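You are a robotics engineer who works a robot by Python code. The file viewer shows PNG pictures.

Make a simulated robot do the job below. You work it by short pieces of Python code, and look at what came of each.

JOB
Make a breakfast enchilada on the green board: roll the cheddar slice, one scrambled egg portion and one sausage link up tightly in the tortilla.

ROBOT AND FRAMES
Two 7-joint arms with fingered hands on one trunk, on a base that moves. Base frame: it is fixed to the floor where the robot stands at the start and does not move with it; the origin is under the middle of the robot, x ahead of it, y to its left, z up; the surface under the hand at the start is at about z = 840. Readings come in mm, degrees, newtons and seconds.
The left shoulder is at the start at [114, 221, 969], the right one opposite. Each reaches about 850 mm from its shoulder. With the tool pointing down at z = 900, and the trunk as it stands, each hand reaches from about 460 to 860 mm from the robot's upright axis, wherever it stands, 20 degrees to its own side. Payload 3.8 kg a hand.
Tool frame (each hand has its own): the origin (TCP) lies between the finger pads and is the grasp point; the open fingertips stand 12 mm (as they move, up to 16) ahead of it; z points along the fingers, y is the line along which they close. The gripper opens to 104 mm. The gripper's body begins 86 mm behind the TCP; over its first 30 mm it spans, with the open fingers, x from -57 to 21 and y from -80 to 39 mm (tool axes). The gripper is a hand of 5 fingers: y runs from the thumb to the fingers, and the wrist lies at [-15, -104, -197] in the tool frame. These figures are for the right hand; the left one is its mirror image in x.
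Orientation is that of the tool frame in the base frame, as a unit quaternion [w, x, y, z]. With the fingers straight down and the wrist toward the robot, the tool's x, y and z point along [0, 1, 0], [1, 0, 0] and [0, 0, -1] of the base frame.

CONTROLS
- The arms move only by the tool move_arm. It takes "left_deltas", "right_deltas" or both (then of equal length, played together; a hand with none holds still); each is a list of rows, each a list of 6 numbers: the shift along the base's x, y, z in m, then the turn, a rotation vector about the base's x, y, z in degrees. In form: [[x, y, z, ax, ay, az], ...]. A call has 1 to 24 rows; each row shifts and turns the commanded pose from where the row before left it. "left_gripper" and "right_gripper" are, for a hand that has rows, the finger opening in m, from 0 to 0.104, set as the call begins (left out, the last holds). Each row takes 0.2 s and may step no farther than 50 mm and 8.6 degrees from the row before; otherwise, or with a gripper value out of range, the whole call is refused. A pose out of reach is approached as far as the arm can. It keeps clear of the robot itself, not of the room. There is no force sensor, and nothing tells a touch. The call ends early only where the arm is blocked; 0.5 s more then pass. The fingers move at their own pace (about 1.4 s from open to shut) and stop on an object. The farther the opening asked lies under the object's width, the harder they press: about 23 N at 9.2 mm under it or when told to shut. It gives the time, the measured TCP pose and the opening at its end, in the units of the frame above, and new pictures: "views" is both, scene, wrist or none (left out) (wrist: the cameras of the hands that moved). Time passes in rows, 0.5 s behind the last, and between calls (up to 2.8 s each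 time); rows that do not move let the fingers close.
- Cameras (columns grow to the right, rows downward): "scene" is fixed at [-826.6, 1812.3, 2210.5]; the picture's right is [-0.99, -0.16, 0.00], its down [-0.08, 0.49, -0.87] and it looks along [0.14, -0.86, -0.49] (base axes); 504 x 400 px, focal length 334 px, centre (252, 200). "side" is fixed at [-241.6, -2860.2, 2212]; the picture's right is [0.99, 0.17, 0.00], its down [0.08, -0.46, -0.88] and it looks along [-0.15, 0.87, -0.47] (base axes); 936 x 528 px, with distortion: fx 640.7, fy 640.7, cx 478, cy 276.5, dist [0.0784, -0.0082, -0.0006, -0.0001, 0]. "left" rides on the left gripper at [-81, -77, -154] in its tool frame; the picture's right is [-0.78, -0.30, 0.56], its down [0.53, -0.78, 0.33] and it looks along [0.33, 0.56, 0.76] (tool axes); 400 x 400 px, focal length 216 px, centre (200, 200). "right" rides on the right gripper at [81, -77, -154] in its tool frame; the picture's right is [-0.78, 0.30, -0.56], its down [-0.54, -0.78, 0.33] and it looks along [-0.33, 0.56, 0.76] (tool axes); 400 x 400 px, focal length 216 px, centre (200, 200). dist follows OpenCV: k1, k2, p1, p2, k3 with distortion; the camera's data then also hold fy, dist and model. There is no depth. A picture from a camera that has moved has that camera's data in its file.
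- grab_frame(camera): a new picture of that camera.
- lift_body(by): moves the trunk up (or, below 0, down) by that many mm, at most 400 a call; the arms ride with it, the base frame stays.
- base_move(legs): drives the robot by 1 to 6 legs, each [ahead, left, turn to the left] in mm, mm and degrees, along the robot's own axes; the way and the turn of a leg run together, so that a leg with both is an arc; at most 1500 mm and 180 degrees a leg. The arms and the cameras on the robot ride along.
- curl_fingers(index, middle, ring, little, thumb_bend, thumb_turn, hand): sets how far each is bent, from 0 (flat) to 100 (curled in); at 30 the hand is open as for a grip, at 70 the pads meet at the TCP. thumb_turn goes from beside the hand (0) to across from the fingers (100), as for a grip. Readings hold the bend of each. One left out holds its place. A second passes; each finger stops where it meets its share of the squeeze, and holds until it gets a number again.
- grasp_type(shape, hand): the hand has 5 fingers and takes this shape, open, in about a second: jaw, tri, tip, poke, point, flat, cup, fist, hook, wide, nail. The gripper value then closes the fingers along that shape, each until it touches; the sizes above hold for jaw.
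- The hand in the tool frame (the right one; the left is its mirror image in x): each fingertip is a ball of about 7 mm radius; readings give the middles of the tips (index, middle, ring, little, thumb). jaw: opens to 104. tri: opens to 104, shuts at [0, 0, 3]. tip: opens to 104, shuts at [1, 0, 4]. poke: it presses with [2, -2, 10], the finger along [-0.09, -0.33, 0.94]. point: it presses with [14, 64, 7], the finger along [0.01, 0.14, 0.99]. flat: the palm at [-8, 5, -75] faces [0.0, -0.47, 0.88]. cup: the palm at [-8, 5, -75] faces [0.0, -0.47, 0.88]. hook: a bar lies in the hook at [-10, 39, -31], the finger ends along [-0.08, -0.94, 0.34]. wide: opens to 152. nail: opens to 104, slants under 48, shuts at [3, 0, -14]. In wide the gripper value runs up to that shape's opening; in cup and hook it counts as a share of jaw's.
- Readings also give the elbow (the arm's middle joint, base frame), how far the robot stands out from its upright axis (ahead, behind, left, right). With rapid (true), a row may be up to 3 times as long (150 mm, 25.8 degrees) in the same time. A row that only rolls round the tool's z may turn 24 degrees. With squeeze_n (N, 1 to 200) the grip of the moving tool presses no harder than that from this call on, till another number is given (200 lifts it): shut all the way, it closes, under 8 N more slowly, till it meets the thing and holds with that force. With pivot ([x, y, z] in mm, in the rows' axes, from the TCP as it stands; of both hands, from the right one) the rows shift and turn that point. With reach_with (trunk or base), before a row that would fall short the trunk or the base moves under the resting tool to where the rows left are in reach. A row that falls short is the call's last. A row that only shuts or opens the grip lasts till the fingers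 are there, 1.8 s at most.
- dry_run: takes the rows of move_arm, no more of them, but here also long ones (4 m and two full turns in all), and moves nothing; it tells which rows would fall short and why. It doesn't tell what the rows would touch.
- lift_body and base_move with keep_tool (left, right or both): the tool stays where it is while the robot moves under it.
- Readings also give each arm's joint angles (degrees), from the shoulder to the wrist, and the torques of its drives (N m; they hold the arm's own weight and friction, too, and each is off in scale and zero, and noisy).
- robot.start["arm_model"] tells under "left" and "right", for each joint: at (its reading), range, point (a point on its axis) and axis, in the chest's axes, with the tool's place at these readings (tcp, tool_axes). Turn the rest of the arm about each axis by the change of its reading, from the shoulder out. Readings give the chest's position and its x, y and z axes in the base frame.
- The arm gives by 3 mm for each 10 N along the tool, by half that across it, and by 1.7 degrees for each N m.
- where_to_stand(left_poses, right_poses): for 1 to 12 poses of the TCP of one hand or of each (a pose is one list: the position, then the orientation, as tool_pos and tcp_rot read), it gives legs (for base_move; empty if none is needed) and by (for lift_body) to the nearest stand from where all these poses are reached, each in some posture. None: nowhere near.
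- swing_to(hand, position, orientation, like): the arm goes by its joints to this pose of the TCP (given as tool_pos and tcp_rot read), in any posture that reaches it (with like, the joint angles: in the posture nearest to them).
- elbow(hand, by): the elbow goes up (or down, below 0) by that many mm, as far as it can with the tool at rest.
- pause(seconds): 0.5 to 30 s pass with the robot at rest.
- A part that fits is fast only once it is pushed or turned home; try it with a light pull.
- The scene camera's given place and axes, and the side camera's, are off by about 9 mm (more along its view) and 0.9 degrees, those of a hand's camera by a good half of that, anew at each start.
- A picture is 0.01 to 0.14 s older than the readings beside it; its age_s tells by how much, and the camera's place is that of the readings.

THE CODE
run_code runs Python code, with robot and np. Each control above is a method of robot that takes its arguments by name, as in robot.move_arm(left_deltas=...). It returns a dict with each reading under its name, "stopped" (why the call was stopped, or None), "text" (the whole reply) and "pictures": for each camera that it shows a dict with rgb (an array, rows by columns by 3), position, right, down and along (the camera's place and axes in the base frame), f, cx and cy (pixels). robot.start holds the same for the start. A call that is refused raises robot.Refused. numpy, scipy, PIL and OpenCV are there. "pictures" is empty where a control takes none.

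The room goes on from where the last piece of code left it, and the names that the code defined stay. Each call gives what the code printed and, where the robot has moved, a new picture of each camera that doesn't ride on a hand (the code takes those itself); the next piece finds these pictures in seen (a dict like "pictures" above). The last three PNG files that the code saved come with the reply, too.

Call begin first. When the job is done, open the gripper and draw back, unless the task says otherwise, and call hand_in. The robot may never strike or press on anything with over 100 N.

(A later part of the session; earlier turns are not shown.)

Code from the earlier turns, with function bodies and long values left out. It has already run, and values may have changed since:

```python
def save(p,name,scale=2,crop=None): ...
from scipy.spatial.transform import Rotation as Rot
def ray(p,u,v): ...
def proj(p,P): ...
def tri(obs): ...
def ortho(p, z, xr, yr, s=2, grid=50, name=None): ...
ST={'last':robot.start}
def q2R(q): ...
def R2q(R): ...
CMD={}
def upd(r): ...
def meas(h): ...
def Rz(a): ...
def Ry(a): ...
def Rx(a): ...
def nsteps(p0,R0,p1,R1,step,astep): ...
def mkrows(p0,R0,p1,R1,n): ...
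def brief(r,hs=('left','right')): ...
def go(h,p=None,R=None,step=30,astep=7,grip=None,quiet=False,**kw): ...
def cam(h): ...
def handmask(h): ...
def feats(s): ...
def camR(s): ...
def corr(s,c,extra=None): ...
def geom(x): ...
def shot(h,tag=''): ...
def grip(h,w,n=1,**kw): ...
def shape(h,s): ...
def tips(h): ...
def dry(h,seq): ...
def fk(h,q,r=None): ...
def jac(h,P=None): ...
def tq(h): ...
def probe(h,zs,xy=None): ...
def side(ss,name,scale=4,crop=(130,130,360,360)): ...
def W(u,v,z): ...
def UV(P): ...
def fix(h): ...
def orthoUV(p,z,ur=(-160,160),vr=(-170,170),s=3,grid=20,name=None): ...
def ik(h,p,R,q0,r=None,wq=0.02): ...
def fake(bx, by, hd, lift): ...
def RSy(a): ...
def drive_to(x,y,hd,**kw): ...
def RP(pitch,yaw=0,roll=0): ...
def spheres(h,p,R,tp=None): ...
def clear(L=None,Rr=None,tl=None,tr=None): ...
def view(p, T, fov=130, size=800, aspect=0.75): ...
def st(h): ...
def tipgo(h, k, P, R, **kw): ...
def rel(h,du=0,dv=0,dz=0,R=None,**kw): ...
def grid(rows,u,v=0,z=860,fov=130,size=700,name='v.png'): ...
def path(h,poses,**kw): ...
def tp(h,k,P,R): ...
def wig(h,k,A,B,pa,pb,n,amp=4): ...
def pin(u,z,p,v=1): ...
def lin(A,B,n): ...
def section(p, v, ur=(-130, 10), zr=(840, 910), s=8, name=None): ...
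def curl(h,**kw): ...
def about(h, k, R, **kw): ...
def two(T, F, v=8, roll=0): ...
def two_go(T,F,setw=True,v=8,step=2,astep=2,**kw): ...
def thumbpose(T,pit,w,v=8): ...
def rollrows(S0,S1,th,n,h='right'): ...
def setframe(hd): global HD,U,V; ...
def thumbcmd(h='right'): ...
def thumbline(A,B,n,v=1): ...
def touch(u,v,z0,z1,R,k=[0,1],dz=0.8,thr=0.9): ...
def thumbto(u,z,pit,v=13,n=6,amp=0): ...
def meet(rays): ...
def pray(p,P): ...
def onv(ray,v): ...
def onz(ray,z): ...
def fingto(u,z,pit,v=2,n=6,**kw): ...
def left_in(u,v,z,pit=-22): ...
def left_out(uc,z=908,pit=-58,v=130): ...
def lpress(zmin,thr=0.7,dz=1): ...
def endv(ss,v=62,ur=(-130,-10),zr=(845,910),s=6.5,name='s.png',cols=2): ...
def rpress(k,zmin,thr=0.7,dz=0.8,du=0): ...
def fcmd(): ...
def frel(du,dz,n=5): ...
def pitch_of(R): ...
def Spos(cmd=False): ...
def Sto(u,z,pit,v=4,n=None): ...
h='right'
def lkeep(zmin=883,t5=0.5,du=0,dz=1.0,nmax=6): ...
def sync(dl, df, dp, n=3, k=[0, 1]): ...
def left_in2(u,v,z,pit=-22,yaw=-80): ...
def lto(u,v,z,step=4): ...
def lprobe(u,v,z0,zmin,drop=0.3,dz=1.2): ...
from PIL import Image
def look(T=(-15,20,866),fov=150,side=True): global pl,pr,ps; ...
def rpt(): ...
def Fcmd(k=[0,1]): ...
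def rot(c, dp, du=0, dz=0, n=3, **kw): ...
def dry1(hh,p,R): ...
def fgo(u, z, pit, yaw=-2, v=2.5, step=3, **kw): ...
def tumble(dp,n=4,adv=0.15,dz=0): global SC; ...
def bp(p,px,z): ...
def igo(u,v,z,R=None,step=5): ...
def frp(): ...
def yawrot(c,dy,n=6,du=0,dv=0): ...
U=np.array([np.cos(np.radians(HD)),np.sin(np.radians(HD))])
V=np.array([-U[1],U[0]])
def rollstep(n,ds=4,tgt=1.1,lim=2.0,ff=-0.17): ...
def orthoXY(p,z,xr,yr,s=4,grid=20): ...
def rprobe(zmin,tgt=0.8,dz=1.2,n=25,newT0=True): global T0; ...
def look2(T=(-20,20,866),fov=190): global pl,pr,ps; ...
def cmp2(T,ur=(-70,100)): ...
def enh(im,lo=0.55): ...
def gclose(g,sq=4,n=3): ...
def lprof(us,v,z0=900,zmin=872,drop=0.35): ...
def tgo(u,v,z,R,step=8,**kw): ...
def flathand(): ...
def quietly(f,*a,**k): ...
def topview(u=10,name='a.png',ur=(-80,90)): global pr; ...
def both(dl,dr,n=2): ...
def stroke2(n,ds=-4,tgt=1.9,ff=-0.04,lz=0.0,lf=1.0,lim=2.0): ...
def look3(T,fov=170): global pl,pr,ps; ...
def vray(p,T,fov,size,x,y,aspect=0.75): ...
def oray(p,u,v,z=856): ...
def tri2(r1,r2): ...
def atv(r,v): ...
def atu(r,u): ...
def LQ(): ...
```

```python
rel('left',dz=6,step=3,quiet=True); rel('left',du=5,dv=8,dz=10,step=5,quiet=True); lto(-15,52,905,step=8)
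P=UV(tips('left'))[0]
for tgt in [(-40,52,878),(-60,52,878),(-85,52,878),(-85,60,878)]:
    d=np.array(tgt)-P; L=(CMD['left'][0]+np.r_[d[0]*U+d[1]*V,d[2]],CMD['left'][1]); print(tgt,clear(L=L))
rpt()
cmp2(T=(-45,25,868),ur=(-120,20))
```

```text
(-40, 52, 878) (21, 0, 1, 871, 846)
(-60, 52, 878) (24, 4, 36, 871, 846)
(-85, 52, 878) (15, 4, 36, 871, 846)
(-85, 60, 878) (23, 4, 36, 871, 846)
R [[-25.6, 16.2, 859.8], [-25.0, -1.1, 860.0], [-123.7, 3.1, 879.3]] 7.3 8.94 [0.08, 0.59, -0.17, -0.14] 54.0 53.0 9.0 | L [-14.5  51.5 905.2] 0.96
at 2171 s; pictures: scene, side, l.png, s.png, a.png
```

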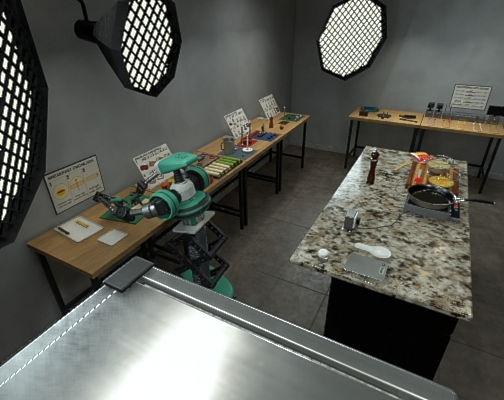

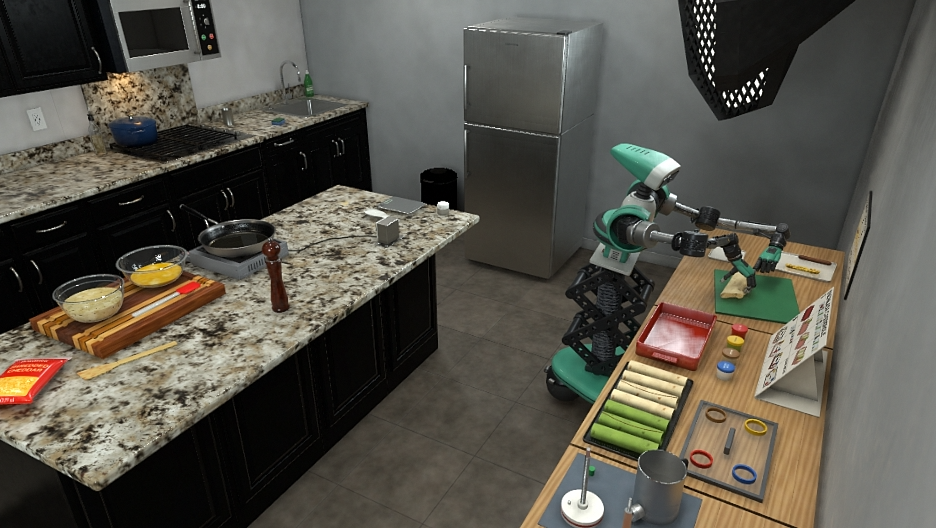

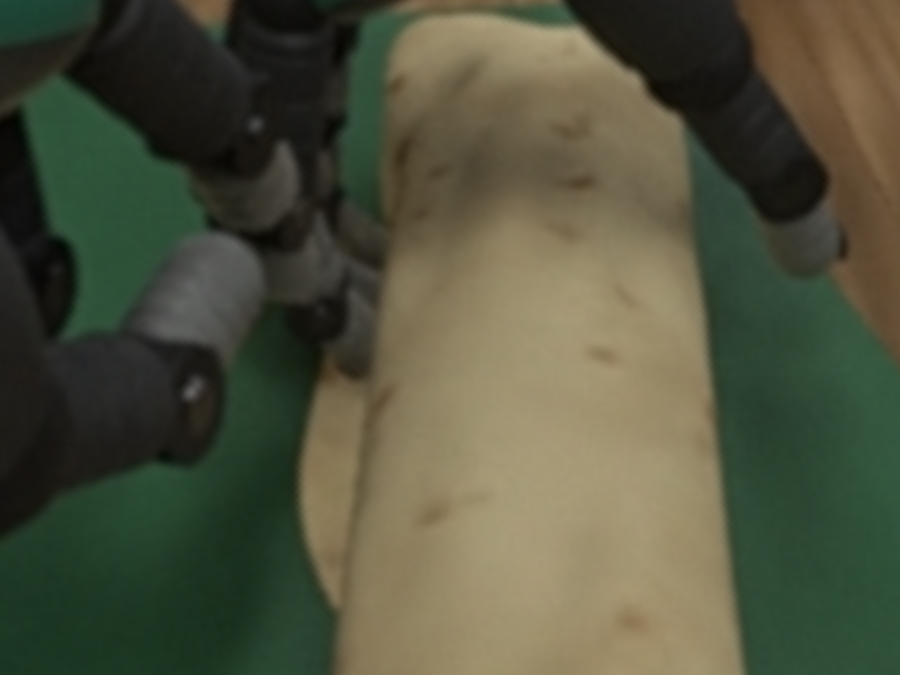

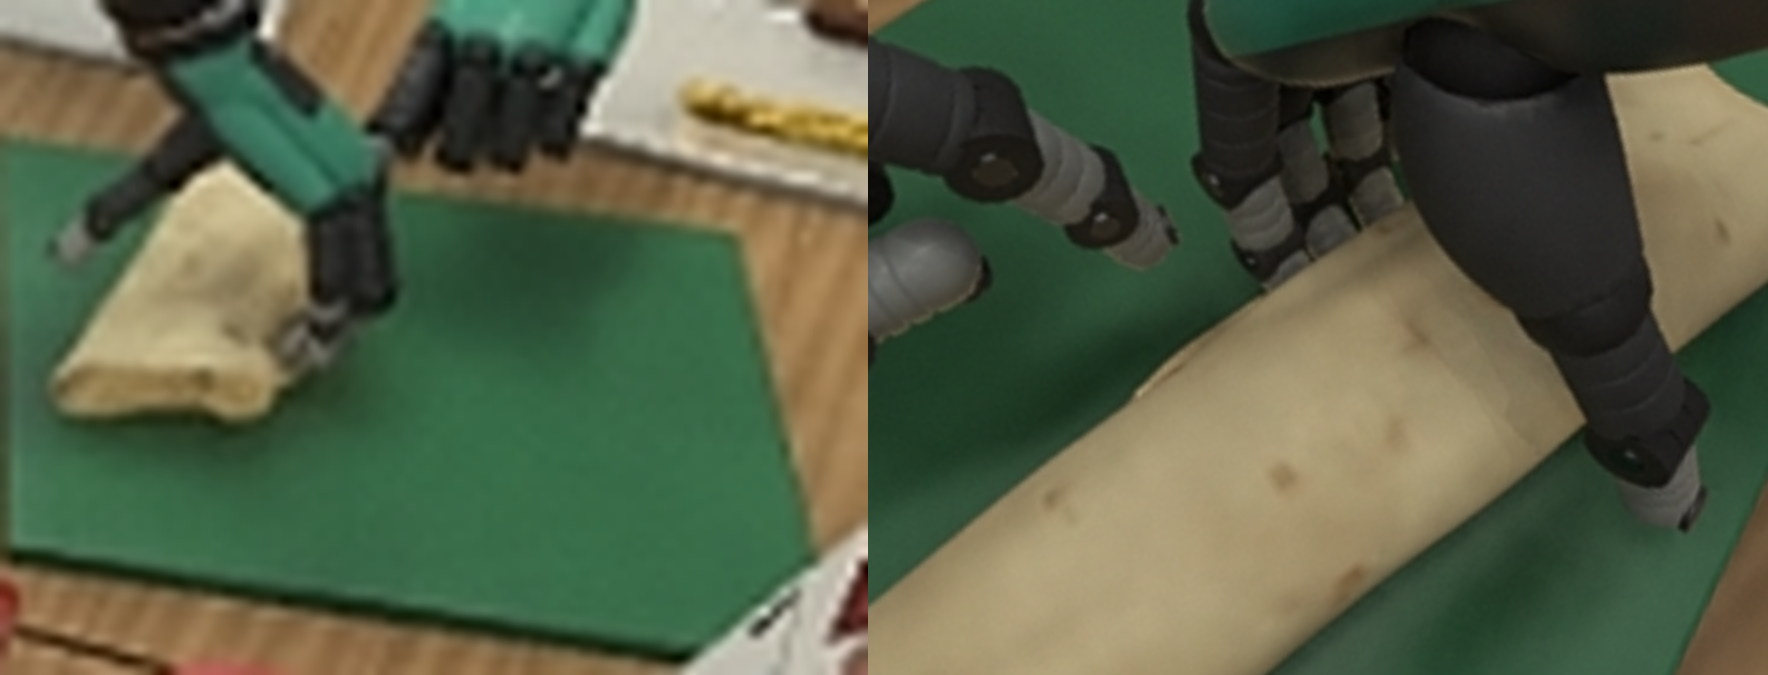

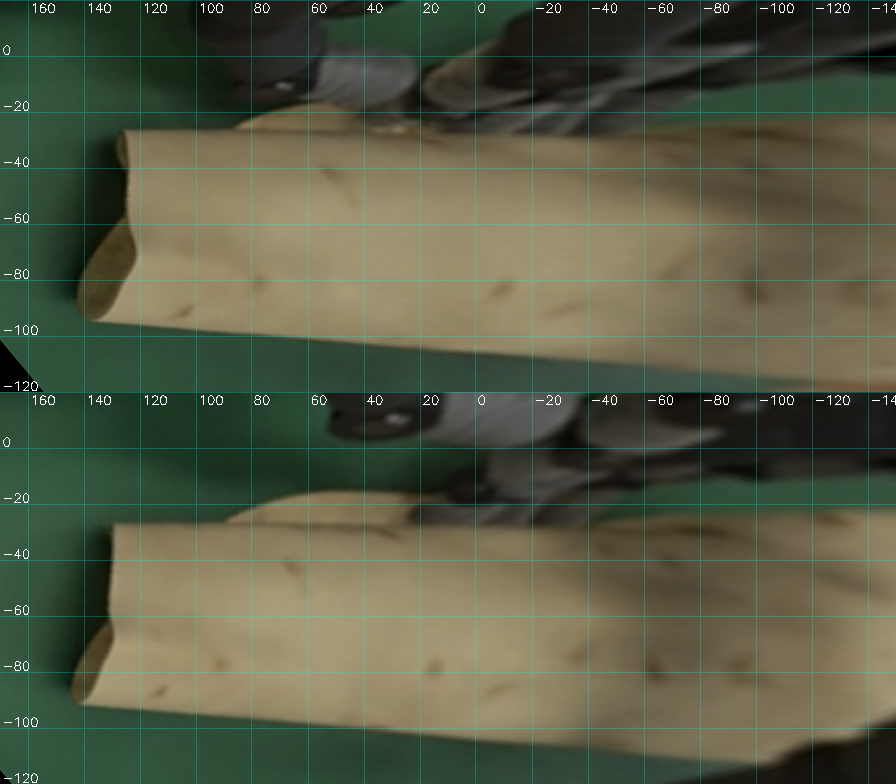

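```python
o=lprof([-40,-50,-60,-70,-80],52,z0=896,zmin=872,drop=0.3); rpt()
cmp2(T=(-55,25,868),ur=(-120,20))
```

```text
-40 [-41.5  50.8 888.5] [(894.1, 0.09), (892.3, 0.09), (890.4, 0.12), (889.6, 0.15), (888.5, 0.35)]
-50 [-48.7  53.3 889.7] [(893.7, 0.15), (892.0, 0.23), (889.4, 0.26), (890.4, 0.26), (889.7, 0.52)]
-60 [-58.   52.5 894. ] [(897.1, 0.2), (894.4, 0.24), (894.0, 0.4)]
-70 [-69.6  47.5 897. ] [(897.0, 0.09), (897.0, 0.42)]
-80 [-83.   51.4 895.3] [(895.7, 0.13), (895.3, 0.47)]
R [[-27.8, 15.9, 859.1], [-25.4, -0.9, 859.9], [-124.2, 3.2, 879.1]] 7.2 9.57 [0.37, 0.58, -0.28, -0.12] 54.0 53.0 9.0 | L [-83.   54.2 896.5] 0.09
at 2192 s; pictures: scene, side, l.png, s.png, a.png
```

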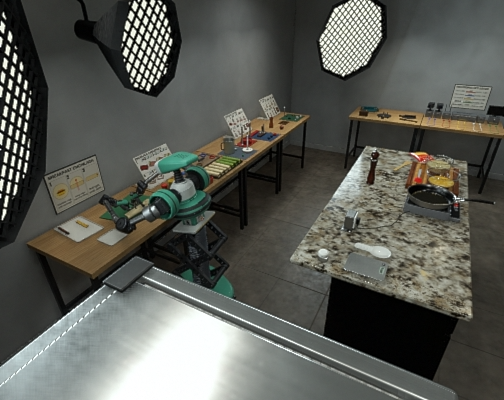

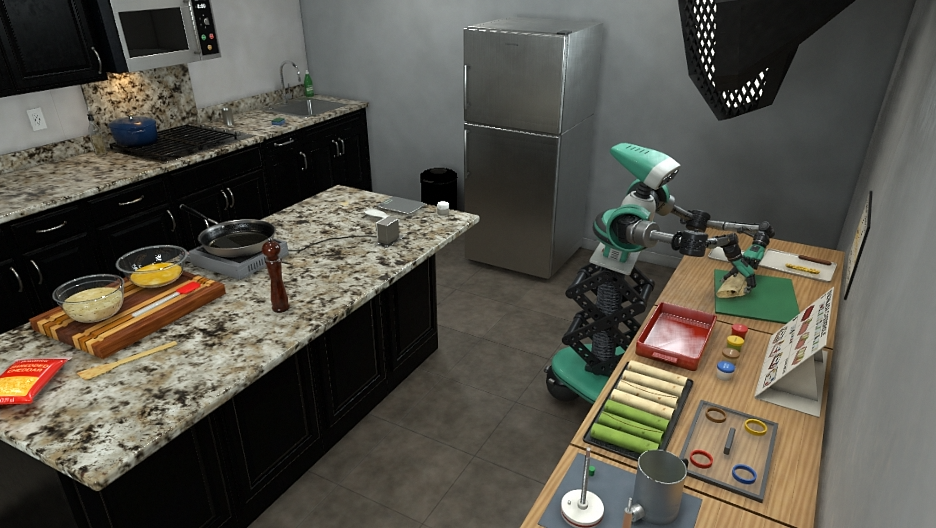

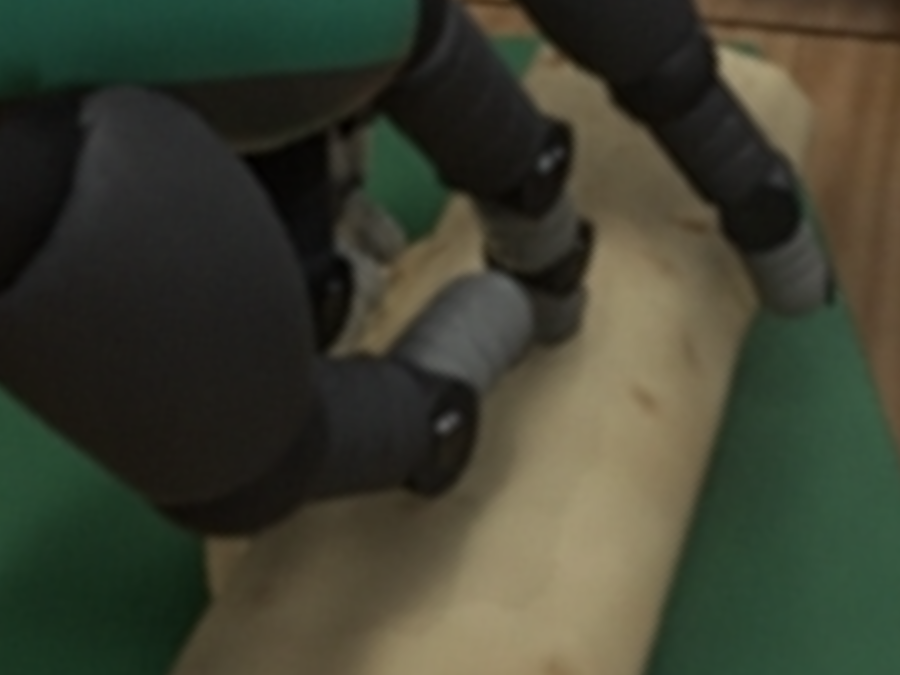

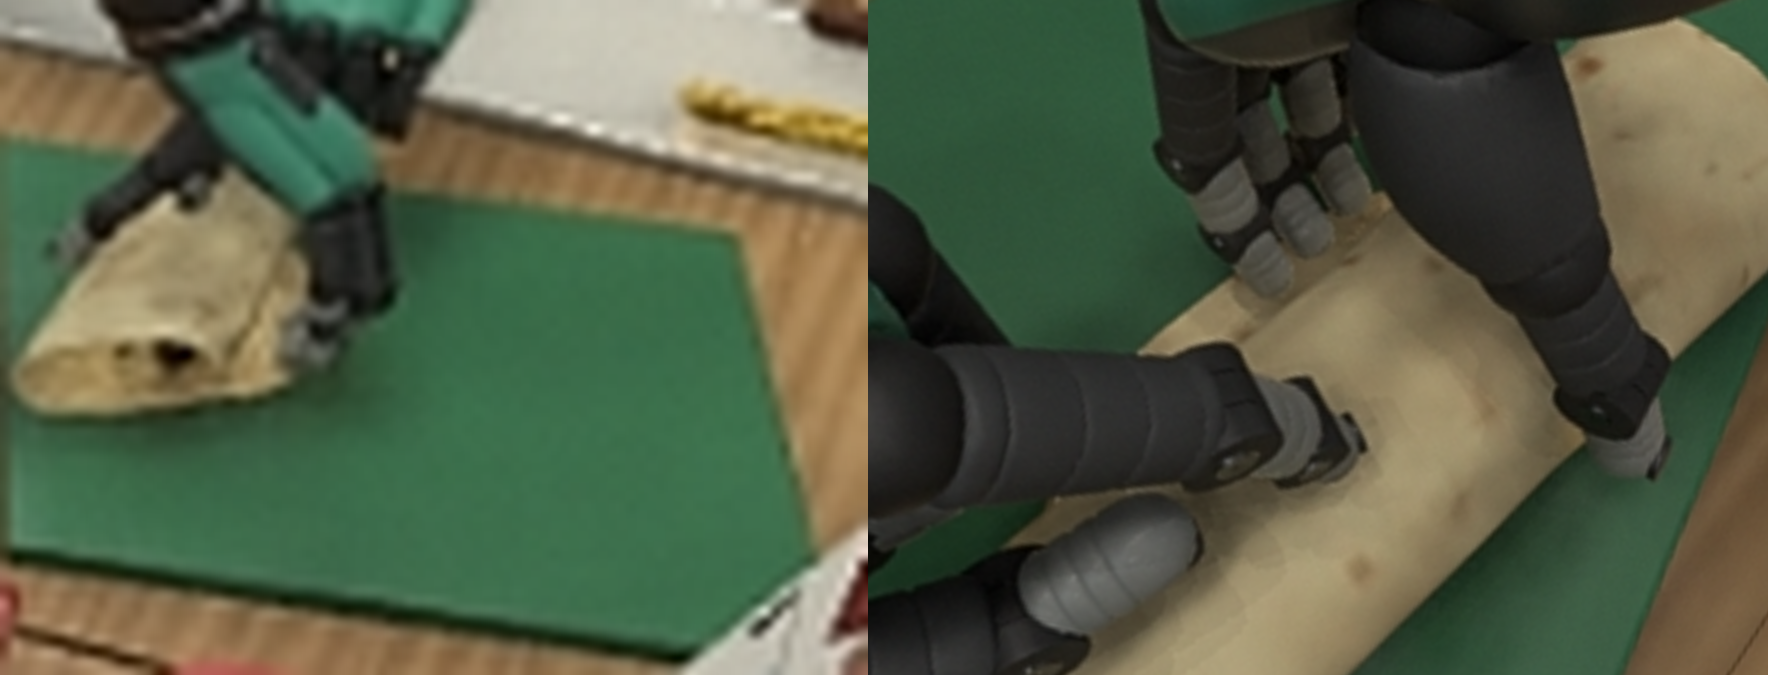

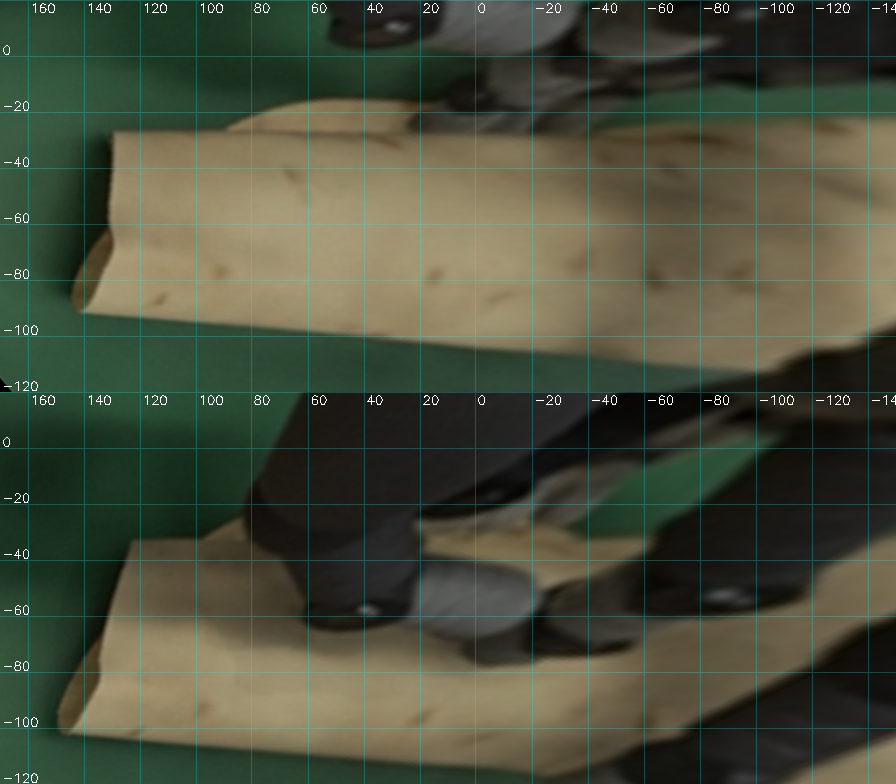

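```python
for i in range(4):
    rel('left',dz=2,step=2,quiet=True); print(np.round(UV(tips('left'))[0],1),LQ()[4])
rel('left',dz=12,step=4,quiet=True); lto(-15,52,918,step=10); rpt()
cmp2(T=(-55,25,868),ur=(-130,10))
```

```text
[-80.7  54.9 894.5] 0.9
[-79.9  53.2 899.8] 0.97
[-80.6  52.2 900.3] 0.97
[-81.7  54.  903.8] 0.99
R [[-27.6, 15.9, 859.1], [-25.2, -0.9, 859.9], [-124.0, 3.3, 879.2]] 7.3 9.1 [0.01, 0.56, -0.2, -0.18] 54.0 53.0 9.0 | L [-12.8  50.2 916.6] 0.91
at 2197 s; pictures: scene, side, l.png, s.png, a.png
```

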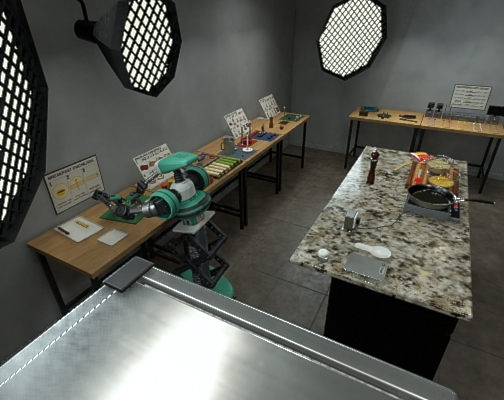

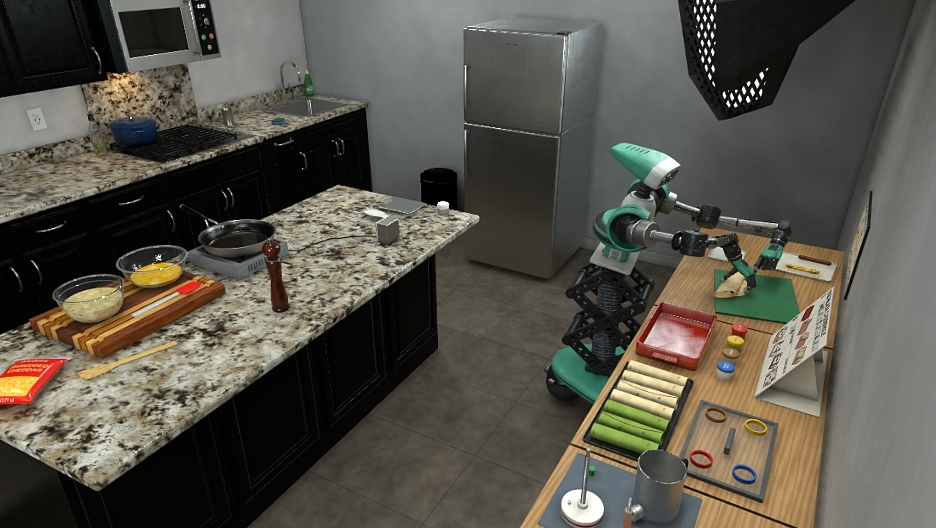

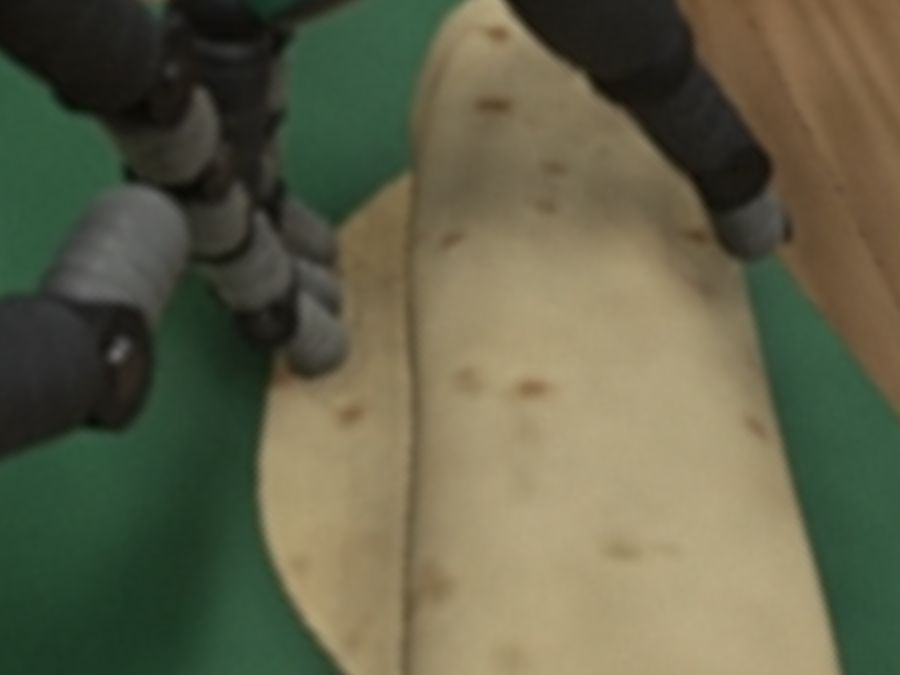

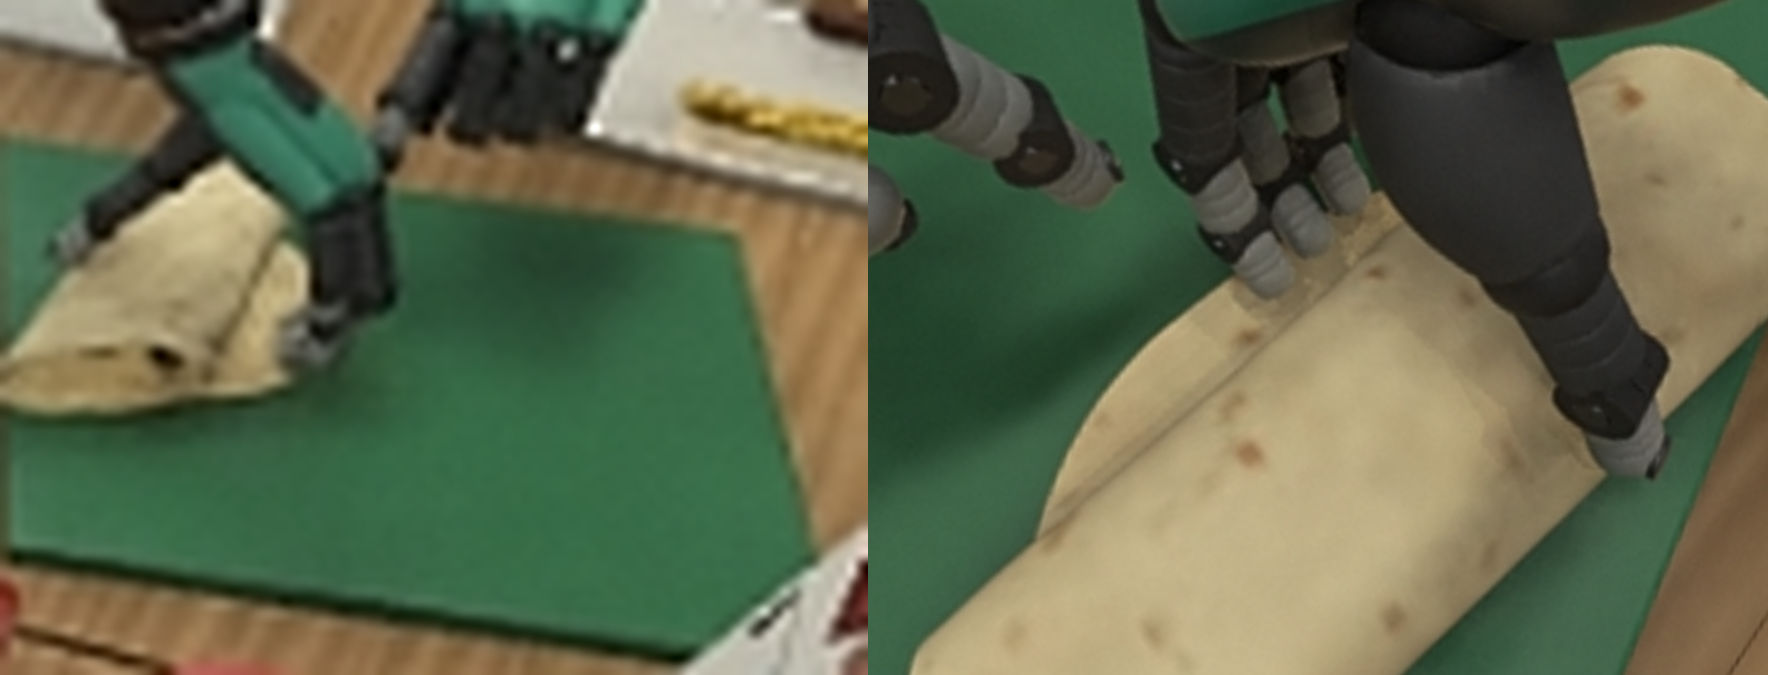

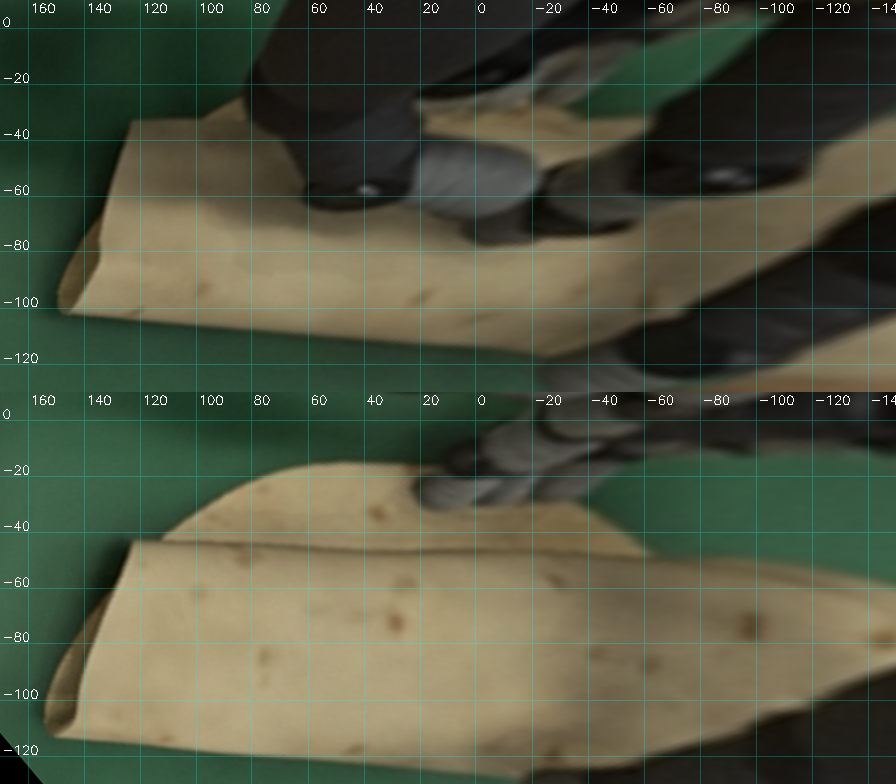

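```python
camL=np.array([-81,-77,-154.]); alongL=np.array([0.33,0.56,0.76]); alongL/=np.linalg.norm(alongL)
U3=np.r_[U,0]; V3=np.r_[V,0]; Z3=np.array([0,0,1.])
def endpose(cam,yaw,tilt,roll):
    # x up, z along +u, y along -v ; then yaw about Z, tilt (nose down) and roll about the optical axis' horizontal direction
    R=Rot.from_matrix(np.c_[Z3,-V3,U3]); R=Rz(yaw)*R
    a=R.apply(alongL); ah=np.r_[a[:2],0]; ah/=np.linalg.norm(ah); side=np.cross(Z3,ah)
    R=Rot.from_rotvec(ah*np.radians(roll))*Rot.from_rotvec(side*np.radians(tilt))*R
    return W(*cam)-R.apply(camL),R
print(np.linalg.det(np.c_[Z3,-V3,U3]), ST['last']['left_joints'] if 'left_joints' in ST['last'] else [k for k in ST['last'] if k.startswith('left')])
for yaw in (-20,-35,-50):
  for tilt in (0,15):
    for roll in (0,25,-25):
        p,R=endpose((-85,240,897),yaw,tilt,roll)
        d=W(-85,78,866)-W(-85,240,897); d/=np.linalg.norm(d)
        a,ra=spheres('left',p,R,None)
        print(yaw,tilt,roll,'off',round(np.degrees(np.arccos(d@R.apply(alongL)))),'tcp',np.round(UV(p)),'wrist',np.round(UV(p+R.apply([15,-104,-197]))),clear(L=(p,R)))
```

```text
0.9999999999999999 ['left_tool_pos', 'left_tcp_rot', 'left_grip_width', 'left_shape', 'left_bend', 'left_fingertips', 'left_joint angles', 'left_joint torques', 'left_elbow', "left joints allow a turn about the tool's z of"]
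-20 0 0 off 45 tcp [ 33. 115. 978.] wrist [-116.  280.  993.] (23, 2, 40, 865, 846)
-20 0 25 off 38 tcp [  3.  94. 983.] wrist [-150.  258.  982.] (1, 1, 40, 865, 846)
-20 0 -25 off 50 tcp [ 60. 132. 958.] wrist [-82. 303. 986.] (52, 4, 40, 866, 846)
-20 15 0 off 37 tcp [ 42. 102. 931.] wrist [-101.  258. 1003.] (15, 1, 5, 869, 846)
-20 15 25 off 35 tcp [ 27.  93. 941.] wrist [-138.  233.  991.] (10, 1, 4, 869, 846)
-20 15 -25 off 38 tcp [ 52. 109. 916.] wrist [-64. 283. 995.] (25, 1, 5, 869, 846)
-35 0 0 off 35 tcp [ -3.  89. 978.] wrist [-105.  287.  993.] (-9, 0, 40, 865, 846)
-35 0 25 off 30 tcp [-38.  77. 983.] wrist [-143.  274.  982.] (-10, 0, 41, 865, 846)
-35 0 -25 off 39 tcp [ 27.  99. 958.] wrist [-66. 300. 986.] (8, 0, 40, 866, 846)
-35 15 0 off 24 tcp [  2.  74. 931.] wrist [ -96.  262. 1003.] (0, 0, 5, 869, 846)
-35 15 25 off 22 tcp [-15.  69. 941.] wrist [-138.  247.  991.] (5, 0, 5, 869, 846)
-35 15 -25 off 25 tcp [ 13.  78. 916.] wrist [-54. 276. 995.] (-6, 0, 6, 869, 846)
-50 0 0 off 30 tcp [-45.  73. 978.] wrist [-92. 290. 993.] (-13, 28, 56, 865, 846)
-50 0 25 off 29 tcp [-82.  70. 983.] wrist [-132.  288.  982.] (7, 0, 37, 865, 846)
-50 0 -25 off 31 tcp [-14.  75. 958.] wrist [-51. 293. 986.] (-14, 0, 41, 866, 846)
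-50 15 0 off 16 tcp [-44.  57. 931.] wrist [ -90.  264. 1003.] (-15, 0, 36, 869, 846)
-50 15 25 off 15 tcp [-61.  56. 941.] wrist [-135.  261.  991.] (-5, 0, 36, 869, 846)
-50 15 -25 off 16 tcp [-32.  58. 916.] wrist [-45. 267. 995.] (-21, 0, 36, 869, 846)
at 2197 s; pictures: none, as the robot has not moved
```

```python
print(ST['last']['left_joint angles'], ST['last']['left_elbow'], ST['last']["left joints allow a turn about the tool's z of"])
print([ (j['range']) for j in robot.start['arm_model']['left']['joints']] if isinstance(robot.start['arm_model']['left'],dict) and 'joints' in robot.start['arm_model']['left'] else robot.start['arm_model']['left'])
def dry2(hh,poses,n=4):
    p0,R0=CMD[hh]; rows=[]
    for p,R in poses:
        rows+=mkrows(p0,R0,np.array(p,float),R,n); p0,R0=np.array(p,float),R
    r=robot.dry_run(**{hh+'_deltas':rows}); return r['text'].replace('\n',' ')[:260]
pA=(CMD['left'][0]+np.r_[V*90-U*20,60],CMD['left'][1])
for yaw,tilt,roll in [(-35,15,0),(-35,15,25),(-50,15,0),(-50,15,25),(-35,15,-25),(-20,15,25),(-35,25,40),(-20,25,50)]:
    p,R=endpose((-85,268,898),yaw,tilt,roll)
    print((yaw,tilt,roll),clear(L=(p,R)),dry2('left',[pA,(p+[0,0,50],R),(p,R)],n=6))
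```

```text
[78.6, 13.4, -46.6, 42.4, 98.2, -94.7, -83.3] [343.9, 90.0, 1045.1] [10.0, -220.0]
{'at': [131.8, 29.31, -56.43, 93.33, 75.4, -115.17, 56.39], 'range': [[-66.0, 170.0], [-23.0, 147.0], [-147.0, 147.0], [2.0, 144.0], [-164.0, 164.0], [-115.0, 115.0], [-172.0, 172.0]], 'point': [[39.6, 152.1, 0.1], [39.6, 221.2, 0.1], [96.5, 264.0, 51.1], [227.4, 342.6, 190.2], [235.8, 276.7, 276.6], [213.0, 108.6, 421.4], [259.9, 108.6, 392.8]], 'axis': [[0.0, -1.0, 0.0], [-0.6668, 0.0, 0.7452], [-0.6498, -0.4896, -0.5814], [0.7573, -0.4822, -0.4404], [0.1023, 0.7537, -0.6492], [-0.4333, -0.5537, -0.7111], [-0.8539, -0.0001, 0.5204]], 'slides': [False, False, False, False, False, False, False], 'tcp': [382.8, 93.6, 276.6], 'tool_axes': [[-0.0002, 1.0, -0.0001], [0.9295, 0.0002, 0.3688], [0.3688, 0.0, -0.9295]]}
(-35, 15, 0) (18, 0, 5, 870, 846) every row is in reach left fingertips at the last pose, as now bent (base frame): [[485.0, -213.0, 909.0], [506.0, -135.0, 955.0], [505.0, -132.0, 971.0], [503.0, -132.0, 983.0], [494.0, -173.0, 915.0]]
(-35, 15, 25) (20, 0, 5, 870, 846) every row is in reach left fingertips at the last pose, as now bent (base frame): [[482.0, -214.0, 898.0], [482.0, -135.0, 950.0], [474.0, -133.0, 964.0], [467.0, -133.0, 974.0], [488.0, -173.0, 909.0]]
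(-50, 15, 0) (5, 0, 36, 870, 846) every row is in reach left fingertips at the last pose, as now bent (base frame): [[429.0, -201.0, 909.0], [470.0, -131.0, 955.0], [469.0, -128.0, 971.0], [467.0, -127.0, 983.0], [448.0, -164.0, 915.0]]
(-50, 15, 25) (10, 0, 36, 870, 846) every row is in reach left fingertips at the last pose, as now bent (base frame): [[426.0, -200.0, 898.0], [446.0, -125.0, 950.0], [439.0, -120.0, 964.0], [432.0, -119.0, 974.0], [442.0, -163.0, 909.0]]
(-35, 15, -25) (16, 0, 6, 870, 846) every row is in reach left fingertips at the last pose, as now bent (base frame): [[491.0, -213.0, 917.0], [530.0, -135.0, 949.0], [536.0, -132.0, 964.0], [539.0, -132.0, 976.0], [502.0, -173.0, 919.0]]
(-20, 15, 25) (37, 0, 4, 870, 846) every row is in reach left fingertips at the last pose, as now bent (base frame): [[539.0, -212.0, 898.0], [519.0, -136.0, 950.0], [511.0, -136.0, 964.0], [504.0, -138.0, 974.0], [534.0, -171.0, 909.0]]
(-35, 25, 40) (26, 0, 1, 850, 846) every row is in reach left fingertips at the last pose, as now bent (base frame): [[507.0, -212.0, 863.0], [485.0, -143.0, 923.0], [474.0, -144.0, 934.0], [464.0, -146.0, 942.0], [505.0, -173.0, 880.0]]
(-20, 25, 50) (52, 31, 36, 846, 846) every row is in reach left fingertips at the last pose, as now bent (base frame): [[568.0, -202.0, 864.0], [520.0, -144.0, 919.0], [508.0, -148.0, 929.0], [498.0, -153.0, 935.0], [554.0, -166.0, 880.0]]
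at 2197 s; pictures: scene, side
```

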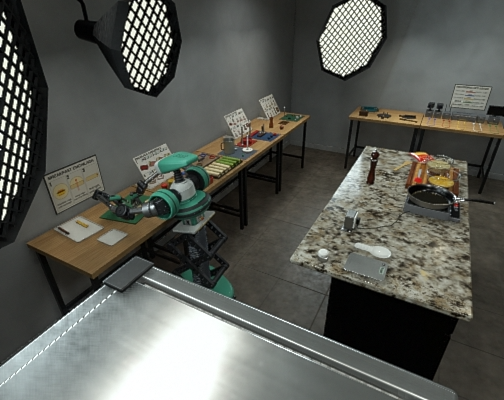

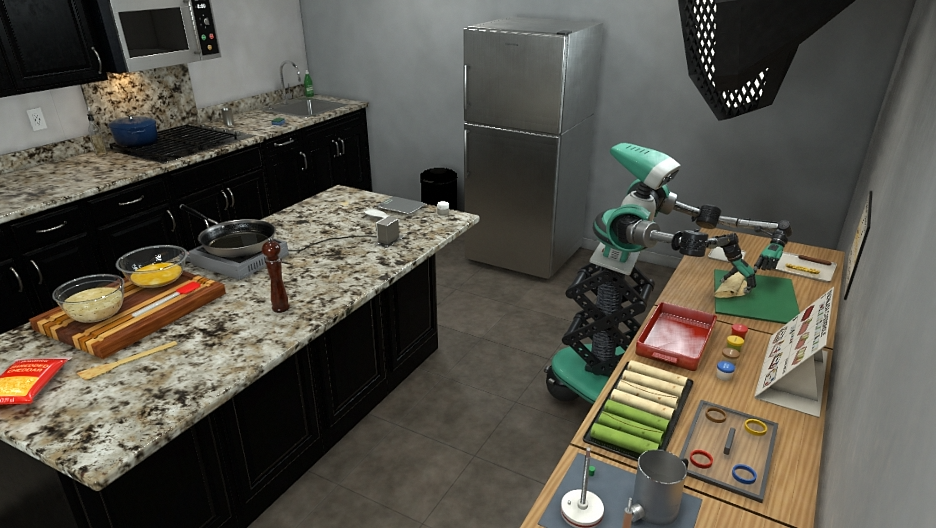

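```python
def pathclear(poses,n=8):
    p0,R0=CMD['left']; out=[]
    for p,R in poses:
        rv=(R*R0.inv()).as_rotvec()
        c=[clear(L=(p0+(p-p0)*t,Rot.from_rotvec(rv*t)*R0)) for t in np.linspace(0,1,n)]
        out.append((min(x[0] for x in c),min(x[3] for x in c))); p0,R0=p,R
    return out
p,R=endpose((-80,262,900),-25,15,25)
poses=[pA,(p+[0,0,50],R),(p,R)]
print(pathclear(poses))
go('left',*pA,step=25,quiet=True); go('left',p+[0,0,50],R,step=25,astep=6,quiet=True); rpt(); print(clear(), ST['last']['left_elbow'])
look2(T=(-80,100,868),fov=130)
```

```text
[(10, 909), (0, 922), (0, 872)]
R [[-28.4, 17.2, 859.4], [-26.1, 0.4, 860.2], [-124.8, 4.5, 879.5]] 7.3 9.45 [0.14, 0.56, -0.21, -0.13] 54.0 53.0 9.0 | L [  5.2  58.6 950.6] 0.38
(0, 44, 56, 922, 846) [246.6, 244.3, 941.4]
at 2203 s; pictures: scene, side, l.png, s.png
```

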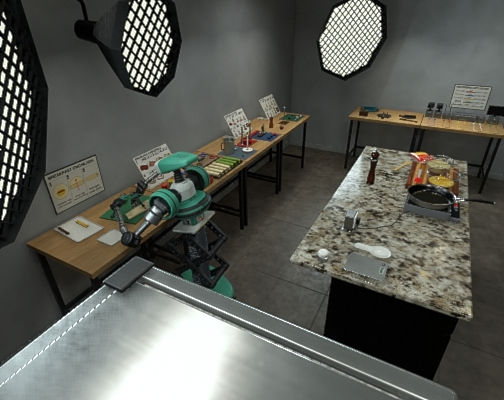

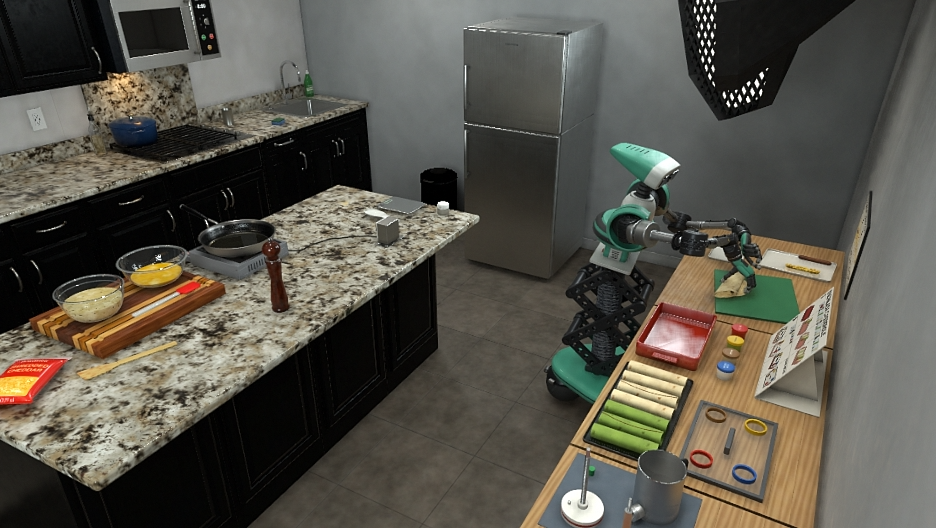

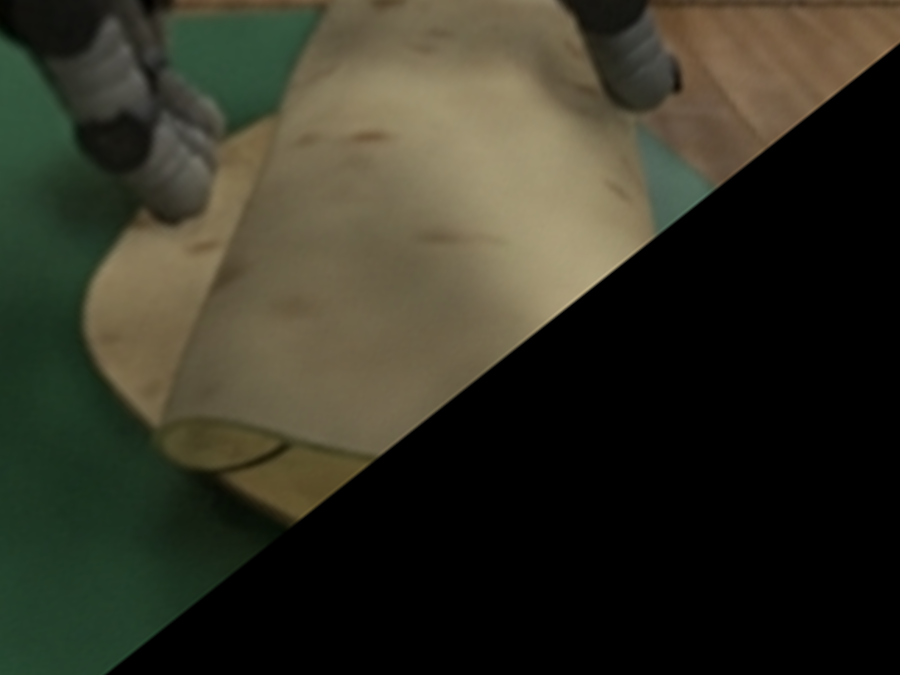

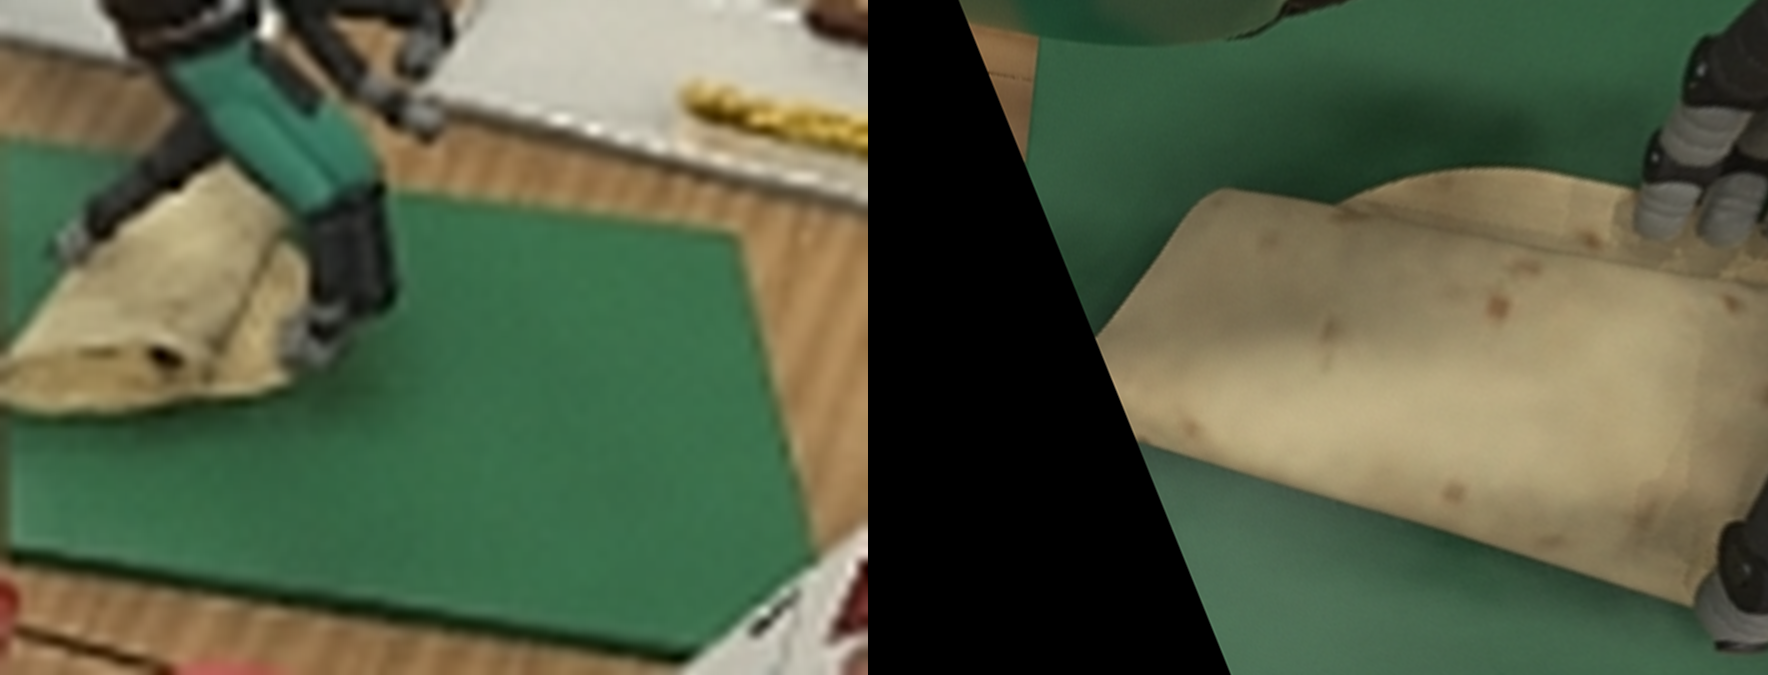

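```python
p,R=endpose((-80,266,897),-32,15,25)
print(pathclear([(p,R)]),clear(L=(p,R)))
go('left',p,R,step=10,astep=4,quiet=True); rpt(); print(clear(), ST['last']['left_elbow'])
pl=shot('left'); print(UV(pl['position']))
def endview(T=(-80,90,868),fov=120,name='l.png',gain=1.5):
    global pl
    pl=shot('left'); A=view(pl,W(*T),fov=fov,size=1000).astype(float)
    Image.fromarray(np.clip(A*gain,0,255).astype(np.uint8)).save(name)
endview()
Image.fromarray(pl['rgb']).resize((800,800),Image.LANCZOS).save('s.png')
```

```text
[(0, 869)] (15, 0, 4, 869, 846)
R [[-28.4, 17.3, 859.4], [-26.1, 0.5, 860.2], [-124.9, 4.6, 879.5]] 7.3 9.34 [0.05, 0.62, -0.22, -0.15] 54.0 53.0 9.0 | L [-21.8  53.1 897.4] 0.71
(15, 0, 4, 869, 846) [223.9, 241.9, 922.3]
[-77.40694484 263.4839077  893.73574675]
at 2204 s; pictures: scene, side, l.png, s.png
```

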